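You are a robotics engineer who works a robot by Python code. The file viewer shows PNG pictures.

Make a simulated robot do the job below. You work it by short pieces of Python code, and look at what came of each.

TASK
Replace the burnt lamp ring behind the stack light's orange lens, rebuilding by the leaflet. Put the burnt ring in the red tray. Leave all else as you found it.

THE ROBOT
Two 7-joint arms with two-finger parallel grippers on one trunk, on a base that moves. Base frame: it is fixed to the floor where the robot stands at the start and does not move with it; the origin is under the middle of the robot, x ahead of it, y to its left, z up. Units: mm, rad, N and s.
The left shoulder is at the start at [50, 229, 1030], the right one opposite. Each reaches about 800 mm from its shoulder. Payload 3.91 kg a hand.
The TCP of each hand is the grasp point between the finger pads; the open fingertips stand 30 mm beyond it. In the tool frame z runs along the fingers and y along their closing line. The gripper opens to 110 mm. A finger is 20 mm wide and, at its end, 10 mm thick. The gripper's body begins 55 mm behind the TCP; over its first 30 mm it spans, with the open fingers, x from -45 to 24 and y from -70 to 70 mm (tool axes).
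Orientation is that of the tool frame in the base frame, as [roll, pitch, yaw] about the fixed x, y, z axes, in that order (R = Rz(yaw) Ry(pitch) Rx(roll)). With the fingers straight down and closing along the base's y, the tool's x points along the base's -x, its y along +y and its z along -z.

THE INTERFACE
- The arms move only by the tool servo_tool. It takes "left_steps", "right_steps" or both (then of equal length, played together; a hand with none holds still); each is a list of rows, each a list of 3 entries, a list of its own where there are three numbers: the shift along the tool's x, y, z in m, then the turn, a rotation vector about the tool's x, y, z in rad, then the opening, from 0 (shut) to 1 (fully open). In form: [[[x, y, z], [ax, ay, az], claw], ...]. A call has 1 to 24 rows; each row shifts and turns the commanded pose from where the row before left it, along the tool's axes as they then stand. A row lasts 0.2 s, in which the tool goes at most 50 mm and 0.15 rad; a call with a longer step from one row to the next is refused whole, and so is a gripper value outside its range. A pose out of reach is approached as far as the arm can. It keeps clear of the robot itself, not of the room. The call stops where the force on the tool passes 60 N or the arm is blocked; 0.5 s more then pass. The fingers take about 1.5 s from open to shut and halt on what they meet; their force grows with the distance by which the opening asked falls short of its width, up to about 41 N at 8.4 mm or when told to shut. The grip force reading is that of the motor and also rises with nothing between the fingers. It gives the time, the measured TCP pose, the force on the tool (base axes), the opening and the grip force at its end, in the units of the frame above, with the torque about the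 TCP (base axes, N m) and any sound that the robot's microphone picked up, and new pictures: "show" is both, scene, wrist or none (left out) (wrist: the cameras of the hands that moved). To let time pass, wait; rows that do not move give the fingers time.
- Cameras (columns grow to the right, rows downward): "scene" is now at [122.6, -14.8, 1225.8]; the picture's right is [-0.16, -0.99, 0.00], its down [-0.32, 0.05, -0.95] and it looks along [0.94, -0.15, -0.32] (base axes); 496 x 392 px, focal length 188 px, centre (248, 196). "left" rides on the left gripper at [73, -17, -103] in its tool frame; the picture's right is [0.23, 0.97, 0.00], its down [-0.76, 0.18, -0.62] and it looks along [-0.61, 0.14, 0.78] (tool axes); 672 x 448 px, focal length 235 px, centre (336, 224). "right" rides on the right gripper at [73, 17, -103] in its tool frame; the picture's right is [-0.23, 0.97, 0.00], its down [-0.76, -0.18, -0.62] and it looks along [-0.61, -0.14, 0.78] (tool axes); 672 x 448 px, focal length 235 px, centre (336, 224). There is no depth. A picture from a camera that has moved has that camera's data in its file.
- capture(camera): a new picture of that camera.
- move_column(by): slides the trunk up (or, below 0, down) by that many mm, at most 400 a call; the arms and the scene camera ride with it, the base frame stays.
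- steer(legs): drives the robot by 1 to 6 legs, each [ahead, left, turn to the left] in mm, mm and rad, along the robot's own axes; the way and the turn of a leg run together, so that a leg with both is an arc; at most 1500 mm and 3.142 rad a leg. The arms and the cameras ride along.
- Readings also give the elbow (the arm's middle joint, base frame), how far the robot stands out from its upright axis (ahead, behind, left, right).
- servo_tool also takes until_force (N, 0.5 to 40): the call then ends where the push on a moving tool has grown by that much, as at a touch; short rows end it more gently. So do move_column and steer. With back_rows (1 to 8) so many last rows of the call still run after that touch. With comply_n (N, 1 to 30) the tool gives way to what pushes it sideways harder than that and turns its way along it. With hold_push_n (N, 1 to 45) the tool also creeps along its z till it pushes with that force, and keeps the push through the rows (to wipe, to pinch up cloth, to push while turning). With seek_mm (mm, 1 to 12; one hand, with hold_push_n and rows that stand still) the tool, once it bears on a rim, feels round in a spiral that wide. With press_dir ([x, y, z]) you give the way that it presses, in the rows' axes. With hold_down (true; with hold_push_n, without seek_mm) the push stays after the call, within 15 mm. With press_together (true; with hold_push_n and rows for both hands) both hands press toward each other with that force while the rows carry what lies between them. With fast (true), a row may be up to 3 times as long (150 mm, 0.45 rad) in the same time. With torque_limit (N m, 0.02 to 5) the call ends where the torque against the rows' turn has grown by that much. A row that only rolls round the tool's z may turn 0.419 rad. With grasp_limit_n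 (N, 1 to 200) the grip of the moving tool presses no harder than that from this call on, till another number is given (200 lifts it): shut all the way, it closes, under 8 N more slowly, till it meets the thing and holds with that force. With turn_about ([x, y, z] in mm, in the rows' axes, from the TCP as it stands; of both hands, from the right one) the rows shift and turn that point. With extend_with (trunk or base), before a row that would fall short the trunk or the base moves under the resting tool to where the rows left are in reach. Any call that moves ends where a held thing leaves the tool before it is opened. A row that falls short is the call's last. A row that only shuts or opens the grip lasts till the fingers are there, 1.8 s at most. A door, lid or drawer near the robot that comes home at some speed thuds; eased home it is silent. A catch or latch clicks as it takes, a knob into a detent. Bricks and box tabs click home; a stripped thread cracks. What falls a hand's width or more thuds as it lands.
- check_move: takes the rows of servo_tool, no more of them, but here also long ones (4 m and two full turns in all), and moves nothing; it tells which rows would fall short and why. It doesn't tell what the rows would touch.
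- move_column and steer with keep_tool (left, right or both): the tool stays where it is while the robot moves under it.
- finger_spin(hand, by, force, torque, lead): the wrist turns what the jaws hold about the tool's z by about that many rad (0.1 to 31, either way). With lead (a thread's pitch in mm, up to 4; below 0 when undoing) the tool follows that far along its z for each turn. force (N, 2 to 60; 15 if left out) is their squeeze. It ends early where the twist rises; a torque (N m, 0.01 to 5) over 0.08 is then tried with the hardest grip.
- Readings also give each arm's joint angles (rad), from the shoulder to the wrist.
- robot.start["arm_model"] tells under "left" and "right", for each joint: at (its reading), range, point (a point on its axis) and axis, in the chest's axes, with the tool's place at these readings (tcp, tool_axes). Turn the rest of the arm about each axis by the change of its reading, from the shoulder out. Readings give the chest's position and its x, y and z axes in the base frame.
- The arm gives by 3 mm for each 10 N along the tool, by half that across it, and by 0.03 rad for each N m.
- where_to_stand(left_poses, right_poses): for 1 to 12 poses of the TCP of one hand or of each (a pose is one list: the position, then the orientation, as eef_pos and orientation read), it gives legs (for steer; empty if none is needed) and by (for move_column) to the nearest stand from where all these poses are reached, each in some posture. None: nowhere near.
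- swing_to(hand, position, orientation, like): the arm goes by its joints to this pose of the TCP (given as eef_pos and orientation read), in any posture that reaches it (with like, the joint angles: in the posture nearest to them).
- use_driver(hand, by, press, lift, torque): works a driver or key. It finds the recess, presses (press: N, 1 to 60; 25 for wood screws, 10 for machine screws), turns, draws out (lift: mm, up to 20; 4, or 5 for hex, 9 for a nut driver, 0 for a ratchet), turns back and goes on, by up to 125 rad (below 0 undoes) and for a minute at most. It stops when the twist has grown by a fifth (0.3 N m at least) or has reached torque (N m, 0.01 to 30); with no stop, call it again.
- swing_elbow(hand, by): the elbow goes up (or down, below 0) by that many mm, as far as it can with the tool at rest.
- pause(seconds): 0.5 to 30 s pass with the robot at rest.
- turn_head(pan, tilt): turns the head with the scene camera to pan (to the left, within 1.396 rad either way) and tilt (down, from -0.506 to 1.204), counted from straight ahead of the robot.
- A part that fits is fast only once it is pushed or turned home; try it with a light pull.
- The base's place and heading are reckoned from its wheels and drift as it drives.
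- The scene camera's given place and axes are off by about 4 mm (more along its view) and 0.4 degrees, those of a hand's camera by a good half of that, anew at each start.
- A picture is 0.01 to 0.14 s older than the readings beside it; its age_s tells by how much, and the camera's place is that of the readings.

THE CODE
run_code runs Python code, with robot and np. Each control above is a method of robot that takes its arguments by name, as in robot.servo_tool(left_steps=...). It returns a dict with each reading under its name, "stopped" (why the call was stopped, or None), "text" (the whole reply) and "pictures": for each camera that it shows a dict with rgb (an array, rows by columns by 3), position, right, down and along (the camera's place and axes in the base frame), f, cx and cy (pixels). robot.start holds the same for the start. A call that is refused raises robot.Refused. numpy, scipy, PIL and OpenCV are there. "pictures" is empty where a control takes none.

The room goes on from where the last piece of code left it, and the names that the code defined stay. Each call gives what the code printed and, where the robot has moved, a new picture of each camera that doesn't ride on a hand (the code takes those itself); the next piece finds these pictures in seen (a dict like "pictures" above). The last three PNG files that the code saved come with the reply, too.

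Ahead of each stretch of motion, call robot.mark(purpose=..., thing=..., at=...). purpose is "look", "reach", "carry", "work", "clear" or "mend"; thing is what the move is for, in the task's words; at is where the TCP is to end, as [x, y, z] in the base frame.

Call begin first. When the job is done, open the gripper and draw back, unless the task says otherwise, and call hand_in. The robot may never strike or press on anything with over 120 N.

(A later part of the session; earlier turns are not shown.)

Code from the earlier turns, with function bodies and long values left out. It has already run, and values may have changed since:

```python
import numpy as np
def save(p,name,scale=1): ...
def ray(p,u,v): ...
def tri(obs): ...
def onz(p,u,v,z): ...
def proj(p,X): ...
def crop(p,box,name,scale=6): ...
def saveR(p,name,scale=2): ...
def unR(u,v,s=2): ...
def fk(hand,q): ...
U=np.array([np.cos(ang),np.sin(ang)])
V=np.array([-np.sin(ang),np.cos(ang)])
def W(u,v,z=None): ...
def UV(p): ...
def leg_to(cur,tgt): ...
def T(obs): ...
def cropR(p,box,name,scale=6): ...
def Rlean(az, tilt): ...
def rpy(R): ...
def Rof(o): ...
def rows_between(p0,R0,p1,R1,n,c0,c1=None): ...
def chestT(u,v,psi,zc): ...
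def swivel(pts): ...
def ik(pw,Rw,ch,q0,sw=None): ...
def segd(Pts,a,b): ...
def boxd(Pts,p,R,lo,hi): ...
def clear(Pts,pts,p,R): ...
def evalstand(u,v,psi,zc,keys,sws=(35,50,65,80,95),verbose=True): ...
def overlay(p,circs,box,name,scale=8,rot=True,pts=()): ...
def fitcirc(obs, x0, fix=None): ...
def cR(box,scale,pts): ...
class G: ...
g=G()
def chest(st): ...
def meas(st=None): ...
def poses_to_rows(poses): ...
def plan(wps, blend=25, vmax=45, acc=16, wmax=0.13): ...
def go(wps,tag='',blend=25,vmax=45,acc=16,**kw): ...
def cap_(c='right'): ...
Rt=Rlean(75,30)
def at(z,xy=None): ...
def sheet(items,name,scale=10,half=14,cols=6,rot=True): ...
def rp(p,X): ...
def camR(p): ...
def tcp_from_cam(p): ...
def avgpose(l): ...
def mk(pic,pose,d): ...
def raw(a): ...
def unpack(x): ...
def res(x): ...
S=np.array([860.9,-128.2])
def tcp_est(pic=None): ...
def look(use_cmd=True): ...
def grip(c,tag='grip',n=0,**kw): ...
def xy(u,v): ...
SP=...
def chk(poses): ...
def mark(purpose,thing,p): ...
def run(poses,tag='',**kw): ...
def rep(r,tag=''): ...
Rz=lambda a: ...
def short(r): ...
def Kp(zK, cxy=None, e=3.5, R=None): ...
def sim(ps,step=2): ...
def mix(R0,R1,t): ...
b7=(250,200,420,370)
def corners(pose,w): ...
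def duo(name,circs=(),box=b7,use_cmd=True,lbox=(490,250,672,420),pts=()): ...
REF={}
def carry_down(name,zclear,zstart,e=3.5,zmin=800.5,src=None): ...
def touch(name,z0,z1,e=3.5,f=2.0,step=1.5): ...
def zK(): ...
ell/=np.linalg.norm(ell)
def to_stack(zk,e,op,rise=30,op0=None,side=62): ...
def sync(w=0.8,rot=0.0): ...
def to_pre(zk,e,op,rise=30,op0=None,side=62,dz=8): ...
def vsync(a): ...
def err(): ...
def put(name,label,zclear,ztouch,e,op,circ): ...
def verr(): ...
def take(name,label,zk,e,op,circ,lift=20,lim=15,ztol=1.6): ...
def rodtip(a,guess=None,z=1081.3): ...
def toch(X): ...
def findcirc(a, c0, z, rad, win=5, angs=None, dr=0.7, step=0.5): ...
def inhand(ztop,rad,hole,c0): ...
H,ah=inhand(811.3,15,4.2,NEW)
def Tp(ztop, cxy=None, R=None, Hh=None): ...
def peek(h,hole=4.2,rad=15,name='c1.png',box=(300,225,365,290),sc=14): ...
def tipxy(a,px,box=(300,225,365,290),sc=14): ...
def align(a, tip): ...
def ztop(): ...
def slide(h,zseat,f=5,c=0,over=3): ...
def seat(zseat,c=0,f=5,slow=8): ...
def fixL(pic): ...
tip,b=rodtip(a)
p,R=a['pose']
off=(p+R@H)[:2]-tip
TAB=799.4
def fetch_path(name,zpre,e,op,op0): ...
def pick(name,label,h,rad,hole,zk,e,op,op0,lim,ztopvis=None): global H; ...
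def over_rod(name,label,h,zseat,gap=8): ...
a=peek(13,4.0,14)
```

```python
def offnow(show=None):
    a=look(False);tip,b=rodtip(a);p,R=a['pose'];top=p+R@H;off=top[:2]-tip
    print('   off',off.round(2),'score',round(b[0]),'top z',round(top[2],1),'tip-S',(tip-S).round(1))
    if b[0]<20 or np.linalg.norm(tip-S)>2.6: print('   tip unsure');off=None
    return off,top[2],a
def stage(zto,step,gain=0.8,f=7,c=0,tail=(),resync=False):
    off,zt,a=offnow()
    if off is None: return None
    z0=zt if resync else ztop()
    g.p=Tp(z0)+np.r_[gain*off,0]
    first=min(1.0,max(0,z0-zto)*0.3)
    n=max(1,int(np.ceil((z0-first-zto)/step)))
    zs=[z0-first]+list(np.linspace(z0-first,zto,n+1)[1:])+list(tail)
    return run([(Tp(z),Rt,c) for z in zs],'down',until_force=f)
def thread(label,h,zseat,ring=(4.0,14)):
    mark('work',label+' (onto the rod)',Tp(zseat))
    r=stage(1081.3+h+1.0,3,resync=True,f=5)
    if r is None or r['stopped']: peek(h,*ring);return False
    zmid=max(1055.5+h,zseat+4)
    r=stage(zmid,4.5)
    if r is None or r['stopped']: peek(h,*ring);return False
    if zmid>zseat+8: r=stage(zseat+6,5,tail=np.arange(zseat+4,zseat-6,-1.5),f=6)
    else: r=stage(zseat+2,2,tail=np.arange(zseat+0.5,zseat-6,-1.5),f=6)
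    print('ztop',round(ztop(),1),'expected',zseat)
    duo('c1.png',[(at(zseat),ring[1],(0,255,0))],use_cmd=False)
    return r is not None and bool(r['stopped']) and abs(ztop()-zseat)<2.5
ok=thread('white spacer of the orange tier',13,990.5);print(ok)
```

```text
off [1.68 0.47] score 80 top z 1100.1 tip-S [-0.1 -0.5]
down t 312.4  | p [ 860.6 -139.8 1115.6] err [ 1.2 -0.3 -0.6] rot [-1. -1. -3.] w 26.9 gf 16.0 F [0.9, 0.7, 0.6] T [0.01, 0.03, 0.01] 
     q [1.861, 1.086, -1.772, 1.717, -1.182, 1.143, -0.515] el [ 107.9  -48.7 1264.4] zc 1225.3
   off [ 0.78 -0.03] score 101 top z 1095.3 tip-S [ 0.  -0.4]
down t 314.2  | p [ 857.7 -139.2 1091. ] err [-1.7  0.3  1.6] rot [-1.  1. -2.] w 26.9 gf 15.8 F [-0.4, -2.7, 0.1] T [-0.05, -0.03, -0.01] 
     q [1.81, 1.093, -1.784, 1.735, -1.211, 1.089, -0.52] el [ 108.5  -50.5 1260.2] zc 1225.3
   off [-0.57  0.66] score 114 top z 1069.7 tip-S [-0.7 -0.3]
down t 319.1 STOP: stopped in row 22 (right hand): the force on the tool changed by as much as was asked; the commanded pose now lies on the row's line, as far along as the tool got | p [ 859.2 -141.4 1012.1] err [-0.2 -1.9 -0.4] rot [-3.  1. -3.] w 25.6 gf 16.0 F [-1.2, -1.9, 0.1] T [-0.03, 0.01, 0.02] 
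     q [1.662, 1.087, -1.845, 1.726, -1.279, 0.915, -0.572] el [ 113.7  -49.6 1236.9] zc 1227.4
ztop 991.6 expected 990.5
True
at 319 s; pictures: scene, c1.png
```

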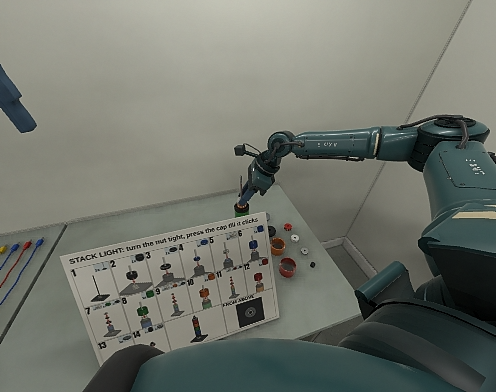

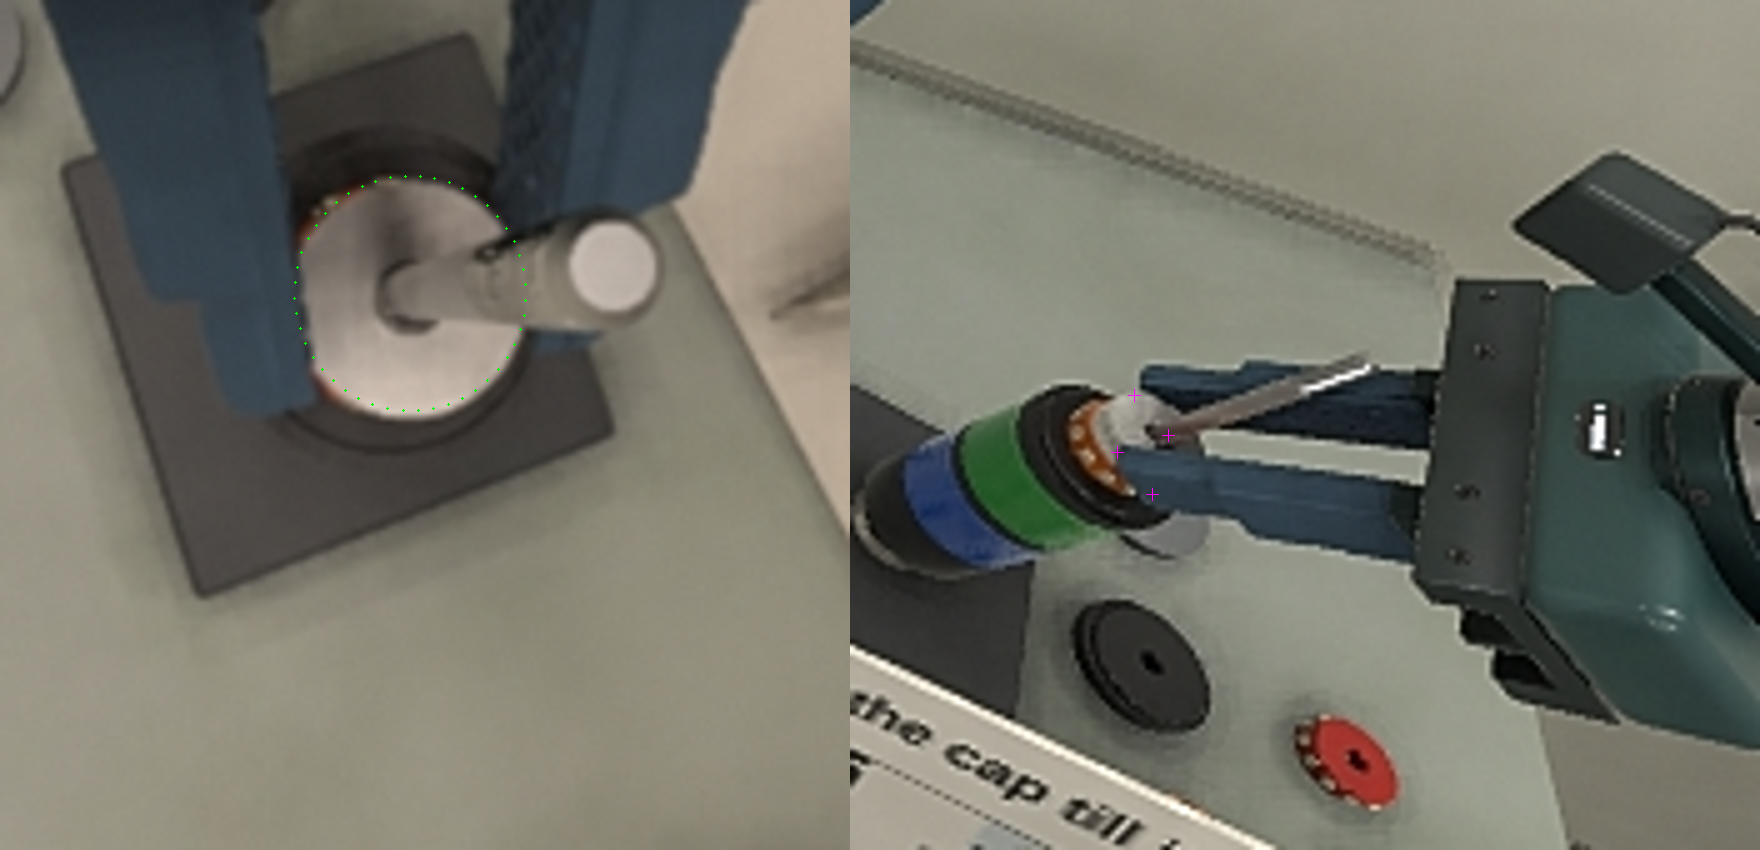

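```python
mark('clear','white spacer of the orange tier',g.p+ell*70+[0,0,14])
grip(44,'open')
REF['w2_set']=look(False)
ah=pick('orlens','orange lens',36,25,None,814.5,8,62,44,15)
overlay(cap_('left'),[],(500,300,620,380),'c2.png',10)
```

```text
open t 319.6  | p [ 858.3 -140.7 1013.8] err [-1.1 -1.2  1.3] rot [-3.  1. -1.] w 44.2 gf 0.0 F [0.1, -0.1, 0.2] T [0.01, -0.02, -0.03] 
     q [1.662, 1.084, -1.845, 1.726, -1.279, 0.915, -0.571] el [ 115.   -52.4 1236.9] zc 1227.4
     > right_mean force: [-0.48, -1.06, 0.43]
check 10 every row is in reach
to orlens t 322.1  | p [ 785.5 -257.4  872.6] err [ 0.  -0.  -0.8] rot [-3. -1. -4.] w 72.3 gf 0.0 F [0.1, 0.1, 0.5] T [0.01, -0.02, -0.01] 
     q [1.395, 1.375, -2.018, 1.834, -1.304, 0.586, -0.908] el [  36.5 -103.6 1207.2] zc 1228.4
sync [ 0.02 -0.58 -0.7 ]
found [ 788.15 -243.31] 8.36 moved [ 1.  -0.2]
down t 323.6  | p [ 786.4 -258.9  845.5] err [-0.1 -1.3  0. ] rot [-3. -1. -2.] w 61.5 gf 0.0 F [0.5, -0.5, 0.7] T [0.0, 0.01, 0.0] 
     q [1.325, 1.321, -2.023, 1.772, -1.267, 0.518, -0.96] el [  49.9  -93.6 1196.8] zc 1228.3
err [ 0.3 -0.7  0.1]
grip t 325.4  | p [ 786.3 -259.   845.4] err [-0.2 -1.4 -0.1] rot [-3. -1. -2.] w 48.4 gf 12.2 F [-0.3, -0.3, 0.4] T [-0.01, 0.04, 0.0] 
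     q [1.325, 1.321, -2.023, 1.773, -1.267, 0.518, -0.96] el [  49.9  -93.6 1196.8] zc 1228.3
     > right_mean force: [-0.12, 0.26, 0.13]
in hand [ 788.3  -244.36] 9.0 [ 788.3  -244.36] 0 tool [7.190e+00 1.000e-02 1.581e+01] top over corner 20.9
at 325 s; pictures: scene, c3.png, c1.png, c2.png
```

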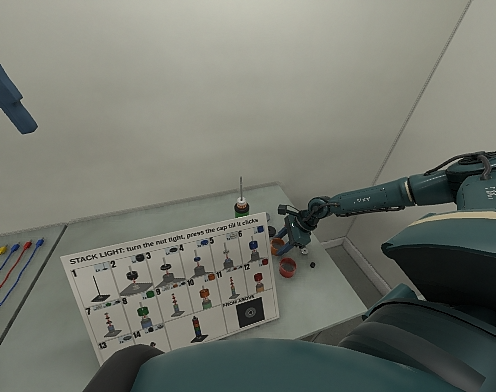

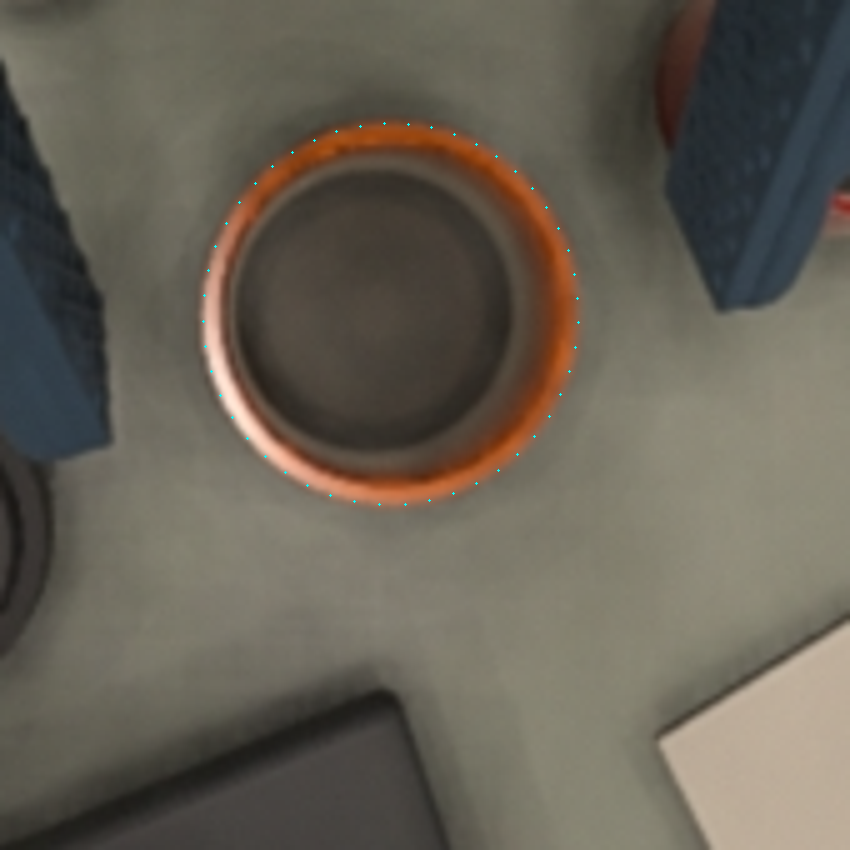

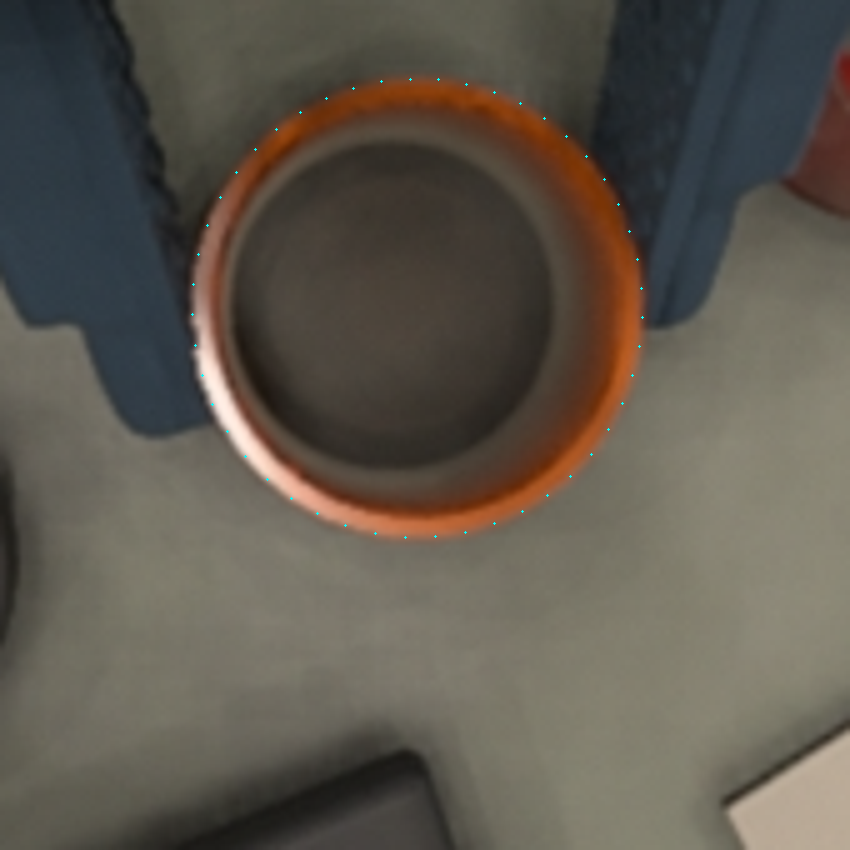

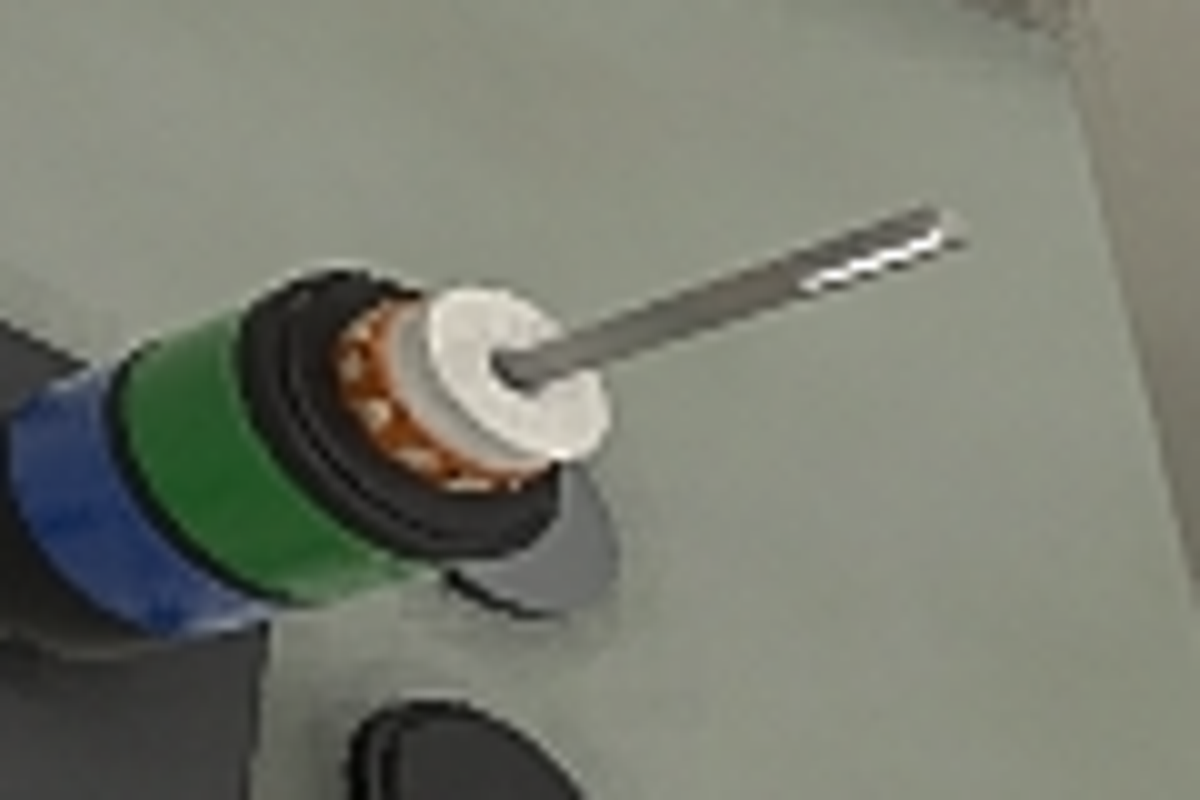

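```python
def lens_in(label,zseat):
    mark('carry',label,Tp(zseat))
    h=36;zt=1081.3+h+8;p0=g.p.copy();via=xy(335,178)
    wps=[(p0+[0,0,60],Rt,0)];hi=Tp(zt+14,via)
    wps.append((0.5*(wps[0][0]+hi)+np.r_[-15*V+10*U,0],Rt,0))
    wps+=[(hi,Rt,0),(Tp(zt+14),Rt,0,30),(Tp(zseat+38),Rt,0,22)]
    ps=plan(wps,blend=[25,40,30,10],vmax=42);t=chk(ps);assert 'every row' in t
    r=run(ps,'over rod');assert not r['stopped']
    r=stage(zseat+7,5,gain=0.7,resync=True,f=4);assert r is not None and not r['stopped']
    a=look(False);p,R=a['pose'];top=p+R@H
    overlay(a,[(top,25),(top-[0,0,36],22.4,(0,255,0)),(at(zseat-32),21.8,(255,255,0))],b7,'c2.png',6)
    r=stage(zseat+2,1.5,tail=np.arange(zseat+0.5,zseat-6,-1.5),f=5)
    print('ztop',round(ztop(),1),'expected',zseat)
    duo('c1.png',[(at(zseat),25,(0,255,0))],use_cmd=False)
    return r is not None and bool(r['stopped']) and abs(ztop()-zseat)<2
print(lens_in('orange lens',997.5))
```

```text
check 17 every row is in reach
over rod t 329.2  | p [ 857.9 -142.8 1045.8] err [-1.3 -0.6  0.2] rot [-3. -1. -2.] w 48.3 gf 12.0 F [-0.3, 0.0, 0.3] T [-0.02, -0.02, 0.01] 
     q [1.691, 1.108, -1.777, 1.744, -1.271, 1.005, -0.548] el [ 108.5  -56.  1241. ] zc 1225.9
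   off [-0.27 -0.7 ] score 105 top z 1035.4 tip-S [-0.2  0.2]
down t 331.1  | p [ 858.7 -143.2 1014.4] err [-0.5 -1.  -0.2] rot [-3. -1. -2.] w 48.3 gf 11.9 F [0.2, -0.1, 0.7] T [-0.02, -0.04, 0.02] 
     q [1.627, 1.1, -1.792, 1.733, -1.299, 0.937, -0.567] el [ 111.6  -51.6 1230.3] zc 1225.9
   off [-0.63 -0.74] score 94 top z 1004.4 tip-S [0.1 0.2]
down t 333.4 STOP: stopped in row 9 (right hand): the force on the tool changed by as much as was asked; the commanded pose now lies on the row's line, as far along as the tool got | p [ 859.7 -140.9 1006.2] err [ 0.5  1.3 -0.9] rot [-3.  1. -1.] w 48.3 gf 12.4 F [0.3, 0.0, 0.3] T [0.01, 0.01, 0.02] 
     q [1.614, 1.087, -1.81, 1.721, -1.3, 0.911, -0.574] el [ 113.1  -48.5 1231.6] zc 1228.8
ztop 997.0 expected 997.5
True
at 333 s; pictures: scene, c2.png, c1.png
```

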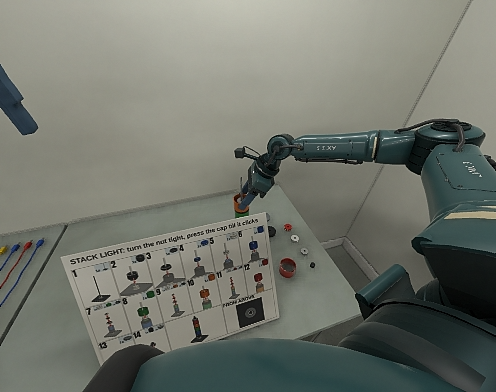

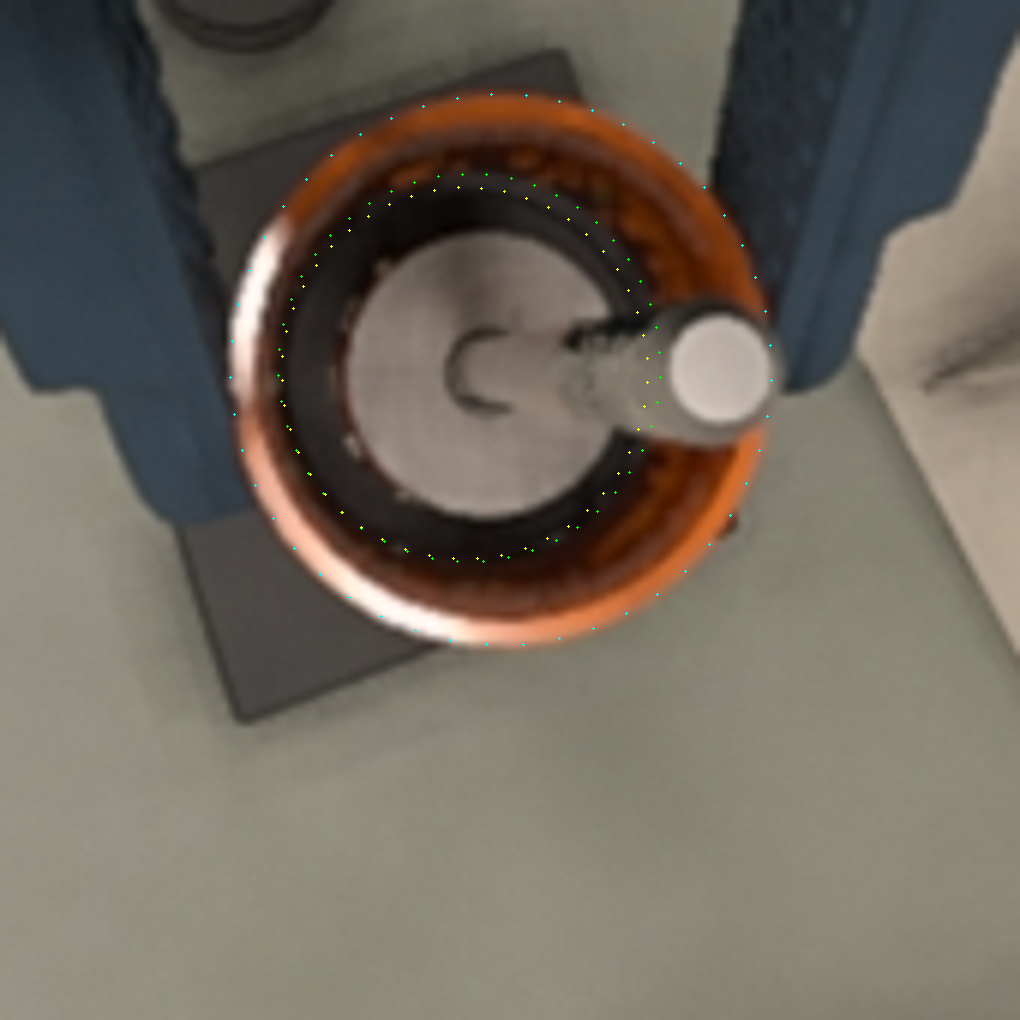

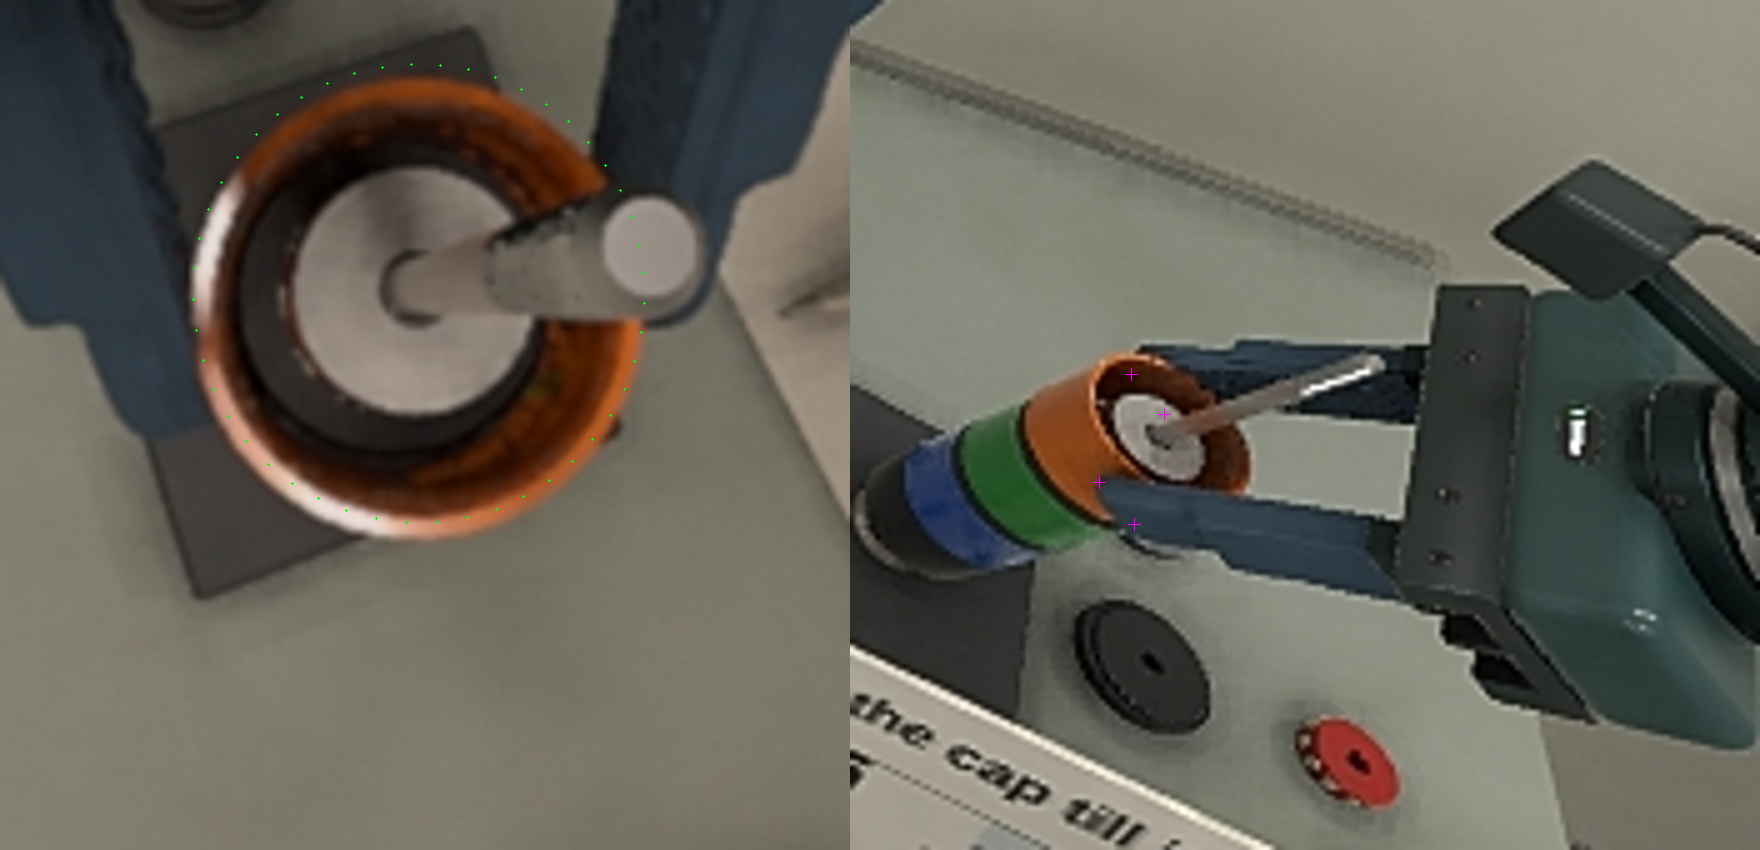

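```python
off,zt,a=offnow()
g.p=g.p+np.r_[0,0,0]
run([(g.p+np.r_[-0.75*off,0.0],Rt,0)],'centre',until_force=5)
off,zt,a=offnow();p,R=a['pose'];top=p+R@H
overlay(a,[(top,25),(top-[0,0,36],22.4,(0,255,0))],b7,'c2.png',6)
overlay(REF['orlens'],[],b7,'c3.png',6)
```

```text
off [0.21 1.55] score 77 top z 997.0 tip-S [ 0.4 -0.1]
centre t 334.0  | p [ 860.8 -142.6 1006.6] err [ 1.7  0.8 -0.5] rot [-3. -1. -2.] w 48.3 gf 12.1 F [-0.1, 0.2, 0.9] T [0.07, 0.02, 0.01] 
     q [1.614, 1.089, -1.808, 1.717, -1.299, 0.913, -0.581] el [ 115.1  -51.9 1232.1] zc 1228.9
   off [ 1.13 -0.  ] score 62 top z 997.2 tip-S [0.4 0.2]
at 334 s; pictures: scene, c2.png, c3.png
```

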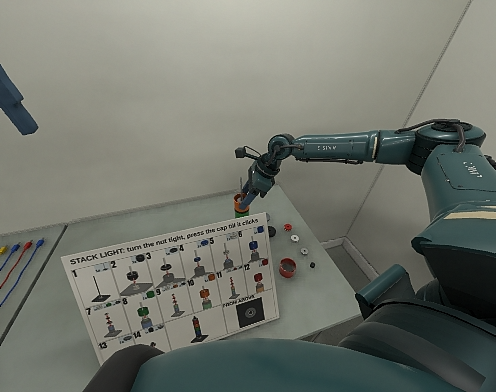

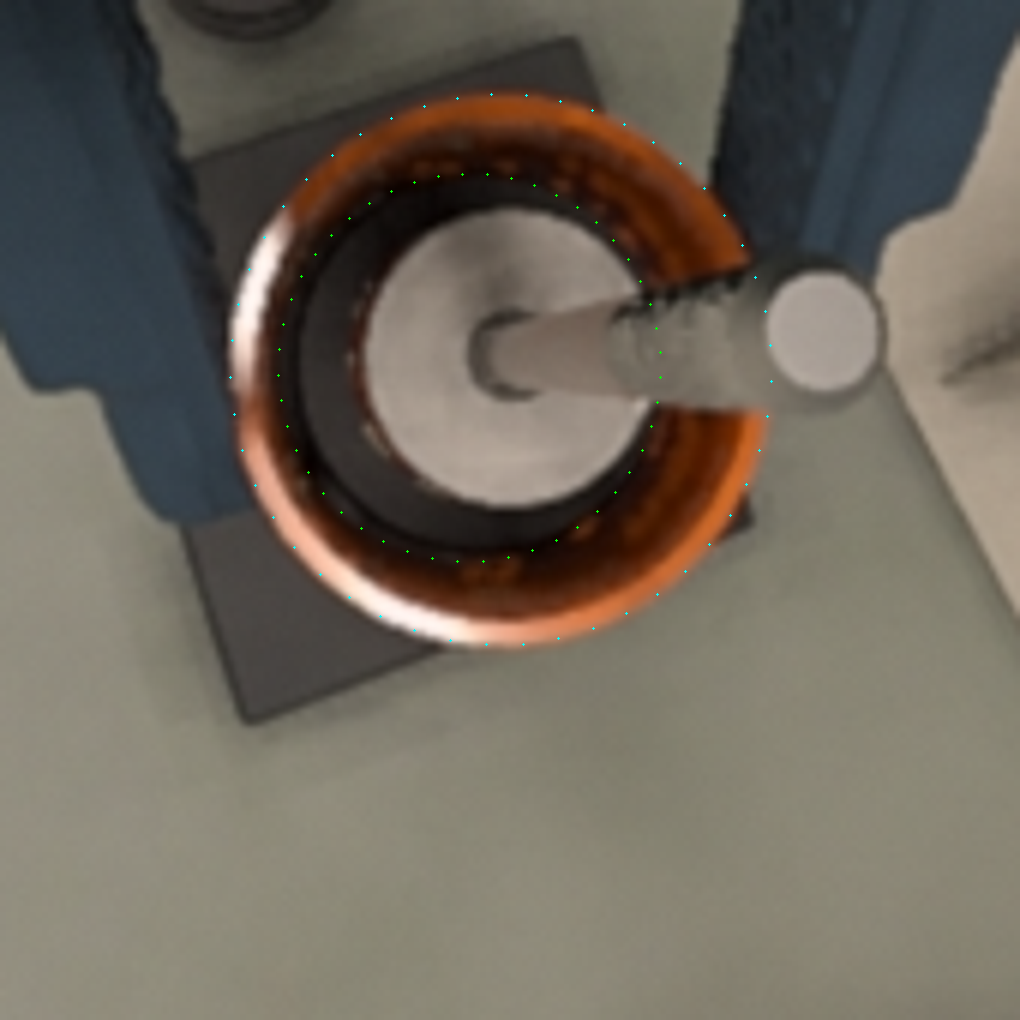

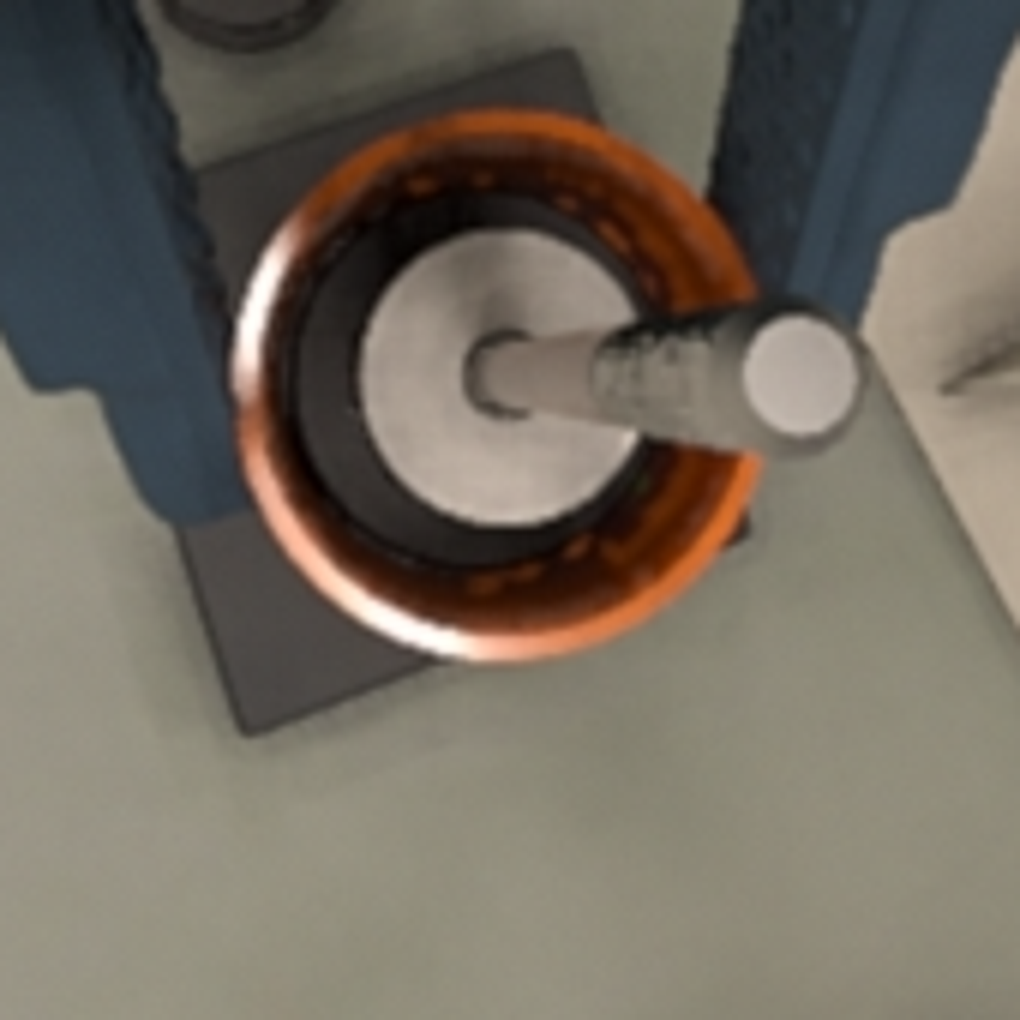

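```python
mark('clear','orange lens',g.p+ell*70+[0,0,14])
grip(66,'open')
a=look(False);print(findcirc(a,S,997.3,25,win=3),rodtip(a)[0])
ah=pick('disc','dark disc',15,21.6,4.2,805.2,4,62,66,18)
overlay(cap_('left'),[],(500,300,620,380),'c2.png',10)
```

```text
open t 334.6  | p [ 860.9 -142.8 1006.5] err [ 1.8  0.6 -0.6] rot [-3. -1. -2.] w 66.0 gf 0.1 F [-0.4, 0.5, 0.1] T [-0.01, 0.0, 0.02] 
     q [1.614, 1.089, -1.808, 1.717, -1.297, 0.913, -0.581] el [ 115.1  -51.9 1232.1] zc 1228.9
     > right_mean force: [0.05, 0.25, 0.08]
(array([ 862.4, -128.2]), np.float64(9.68)) [ 861.06053712 -128.02763617]
check 9 every row is in reach
to disc t 336.8  | p [ 867.9 -244.7  850.9] err [ 2.2  1.1 -1.5] rot [ 1. -1. -1.] w 71.9 gf 0.0 F [-0.9, 0.1, -0.3] T [0.03, 0.0, 0.0] 
     q [1.272, 1.143, -1.868, 1.449, -1.063, 0.674, -1.138] el [  92.2  -64.1 1181.5] zc 1228.3
sync [ 1.74  0.93 -1.49]
found [ 865.69 -235.61] 3.98 moved [-1.2 -0.1]
down t 337.9  | p [ 864.5 -245.8  836.5] err [0.  0.1 0.3] rot [ 1. -1. -1.] w 61.5 gf 0.1 F [0.0, -1.1, -0.3] T [0.0, 0.01, 0.02] 
     q [1.234, 1.127, -1.861, 1.426, -1.047, 0.649, -1.168] el [  91.8  -57.4 1174.2] zc 1228.3
err [0.6 0.4 0.3]
grip t 339.3  | p [ 864.6 -245.7  836.4] err [0.1 0.2 0.2] rot [ 1. -1. -1.] w 47.7 gf 15.7 F [-0.4, 0.4, -0.7] T [0.01, 0.0, 0.03] 
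     q [1.234, 1.127, -1.861, 1.426, -1.045, 0.649, -1.168] el [  91.8  -57.4 1174.2] zc 1227.9
     > right_mean force: [-0.1, 0.21, -0.05]
in hand [ 866.79 -231.01] 4.03 [ 865.99 -233.41] 5.07 tool [-0.68 -0.52 25.03] top over corner 9.0
at 339 s; pictures: scene, c3.png, c1.png, c2.png
```

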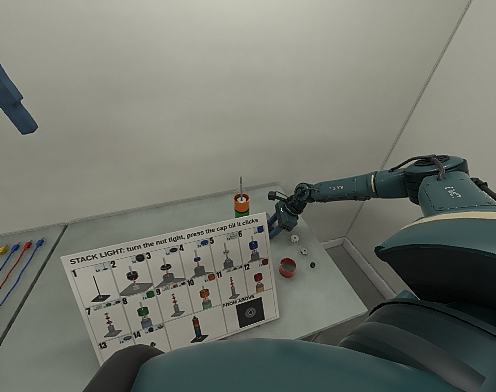

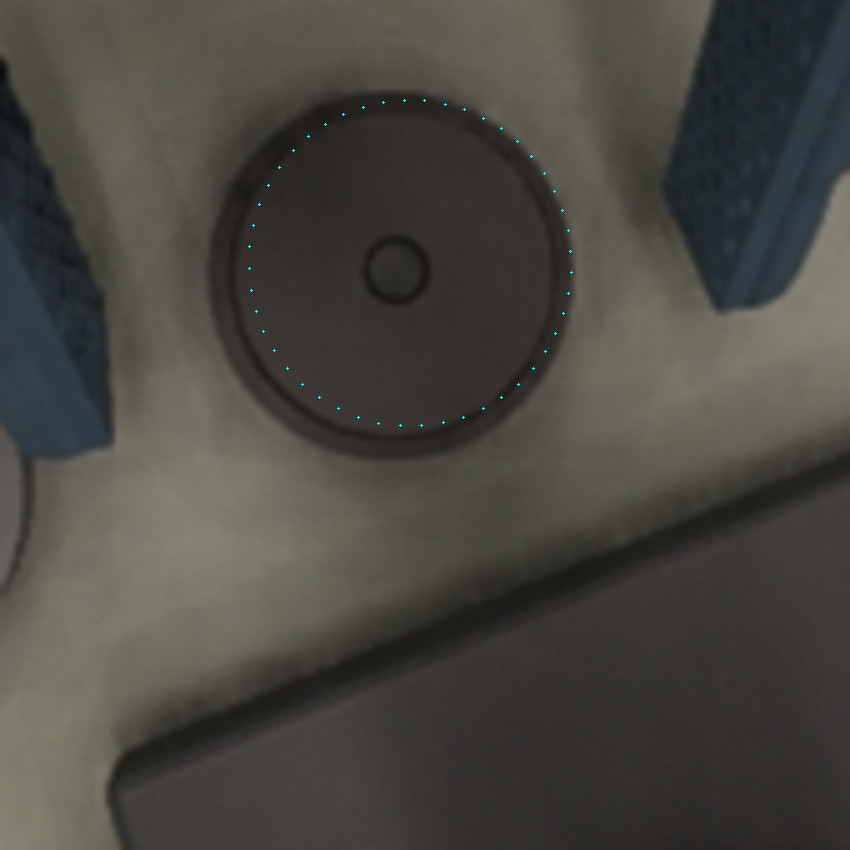

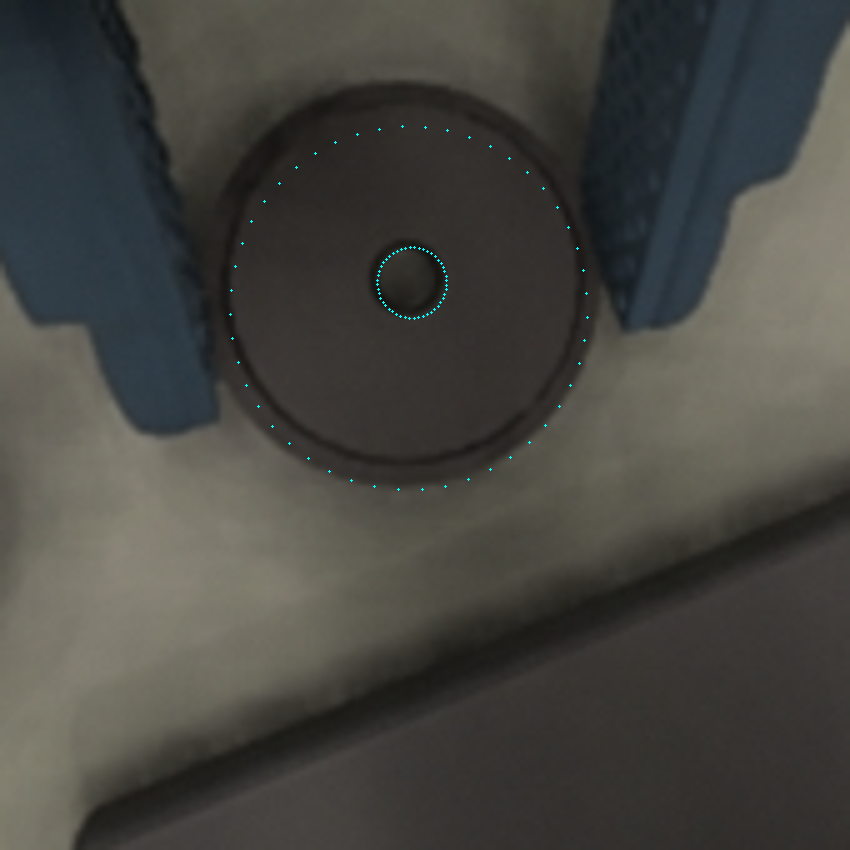

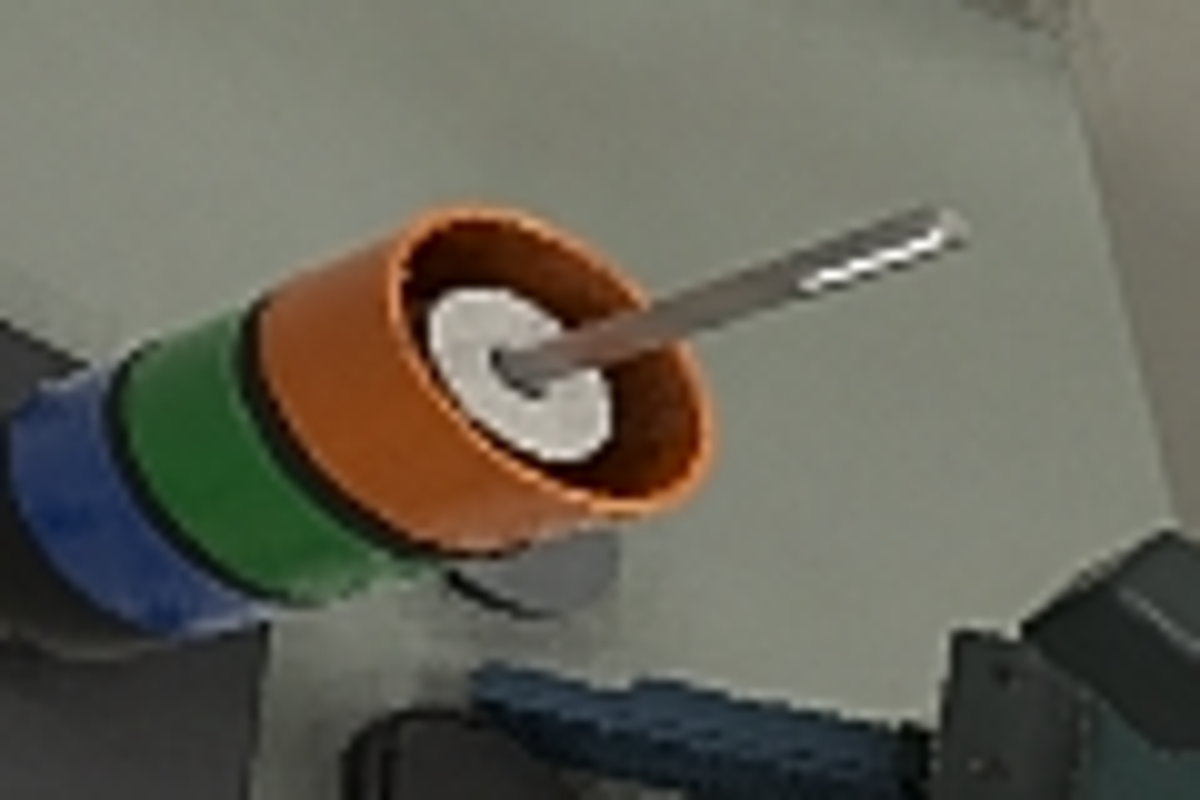

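```python
p,R=ah['pose'];zt=TAB+15
c_out,s_=findcirc(ah,SP['disc'],TAB+11,24.8,win=4);c_man=onz(ah,*raw((250+406/5,200+279/5)),zt)[:2];print(c_out,s_,c_man)
H=R.T@(at(zt,(c_man+c_out)/2)-p);print(H)
over_rod('disc','dark disc',15,1008.5,gap=7)
a=peek(15,4.2,21.6);print(rodtip(a))
```

```text
[ 866.39 -234.01] 5.56 [ 866.5 -234. ]
[-1.14018247e+00 -2.14439114e-03  2.47595063e+01]
check 14 every row is in reach
over rod t 342.5  | p [ 859.1 -139.3 1127. ] err [-0.5  0.2  1.7] rot [ 1. -1. -2.] w 47.7 gf 15.2 F [0.3, 0.4, -0.9] T [0.03, 0.02, -0.03] 
     q [1.805, 1.091, -1.682, 1.719, -1.206, 1.182, -0.497] el [ 107.5  -49.9 1265.4] zc 1227.8
top [ 860.7 -127.5 1104.9] gap 8.6 off [-0.2  0.7]
(array([ 859.40806718, -124.9763691 ]), (np.float64(51.97106692628378), np.float64(341.18042290039733), np.float64(188.55254416861226)))
at 343 s; pictures: scene, c1.png
```

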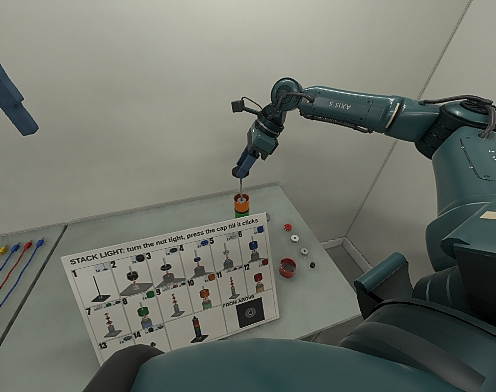

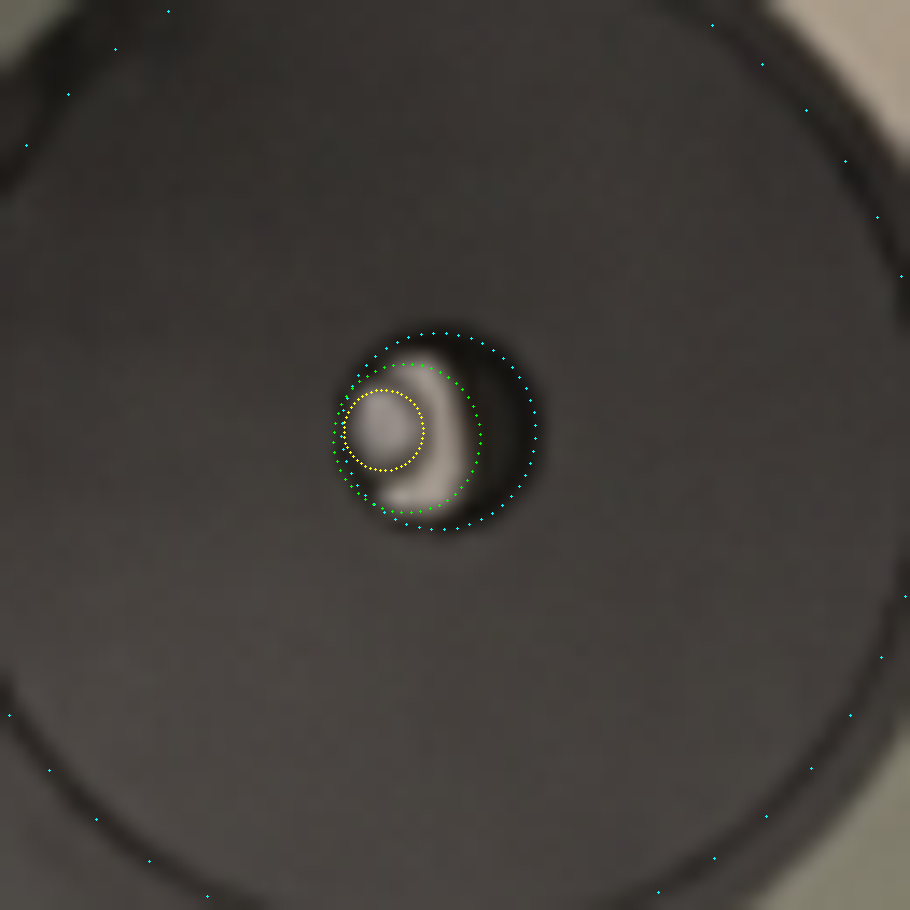

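```python
def stage_m(a,px,zto,step,gain=0.8,f=7,tail=(),resync=False):
    tip=tipxy(a,px);p,R=a['pose'];top=p+R@H;off=top[:2]-tip;print('off',off.round(2))
    z0=top[2] if resync else ztop();g.p=Tp(z0)+np.r_[gain*off,0]
    first=min(1.0,max(0,z0-zto)*0.3);n=max(1,int(np.ceil((z0-first-zto)/step)))
    zs=[z0-first]+list(np.linspace(z0-first,zto,n+1)[1:])+list(tail)
    return run([(Tp(z),Rt,0) for z in zs],'down',until_force=f)
mark('work','dark disc (onto the rod)',Tp(1008.5))
r=stage_m(a,(383,427),1081.3+15+1,3,f=5,resync=True)
a=peek(15,4.2,21.6);print(rodtip(a))
```

```text
off [-0.17  0.8 ]
down t 343.8  | p [ 859.9 -139.6 1118.1] err [ 0.3 -0.1 -1.2] rot [ 1. -1. -1.] w 47.7 gf 15.2 F [0.5, -0.4, 0.3] T [0.01, 0.02, -0.04] 
     q [1.789, 1.096, -1.686, 1.724, -1.215, 1.166, -0.504] el [ 108.3  -49.8 1261. ] zc 1227.8
top [ 860.8 -127.9 1096.6] gap 0.3 off [-0.1  0.3]
(array([ 861.34026981, -127.51622728]), (np.float64(81.9705959563991), np.float64(343.5944131339888), np.float64(190.84205573531818)))
at 344 s; pictures: scene, c1.png
```

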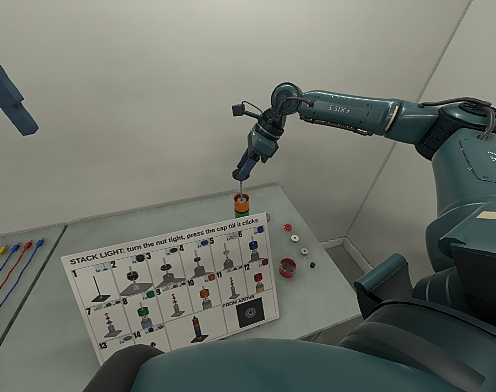

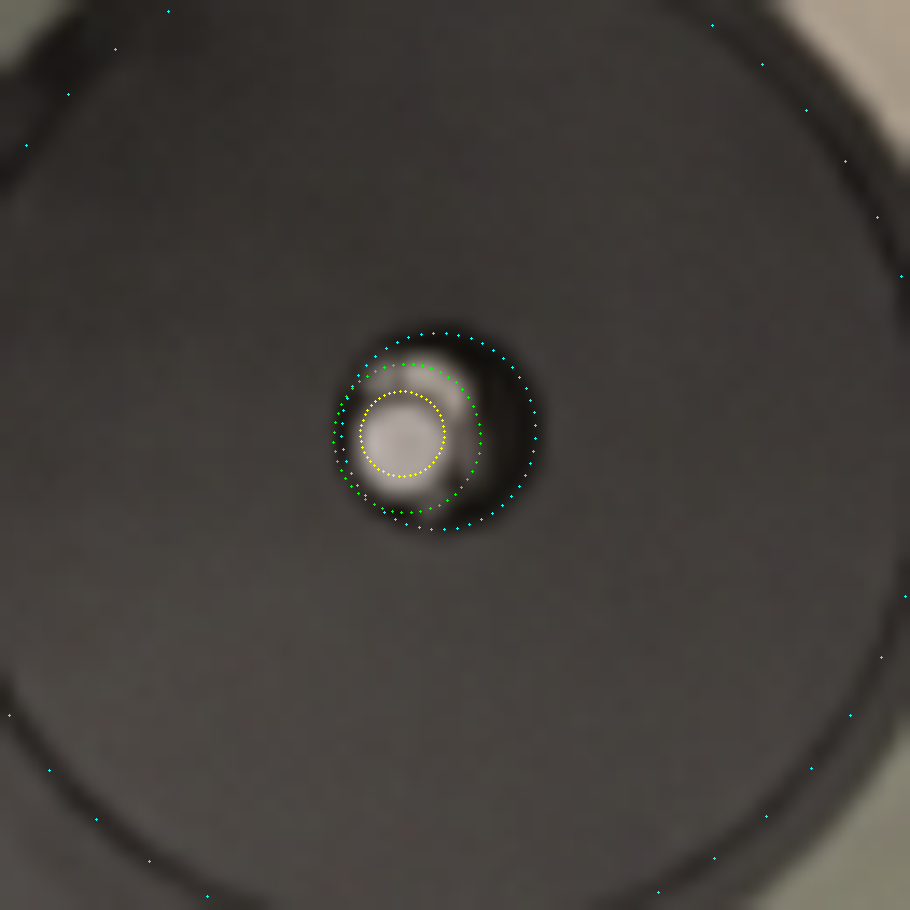

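```python
print(g.p, g.c, H, ztop())
```

```text
[ 859.57453639 -139.51495677 1119.31245271] 0 [-1.14018247e+00 -2.14439114e-03  2.47595063e+01] 1097.3
at 344 s; pictures: none, as the robot has not moved
```

```python
a=peek(10.5,3.6,24)
print(offnow()[:2])
```

```text
top [ 860.8 -127.9 1096.6] gap 4.8 off [-0.1  0.3]
   off [-0.57 -0.43] score 74 top z 1096.6 tip-S [0.4 0.7]
(array([-0.57262048, -0.43027527]), np.float64(1096.6306464607533))
at 344 s; pictures: c1.png
```

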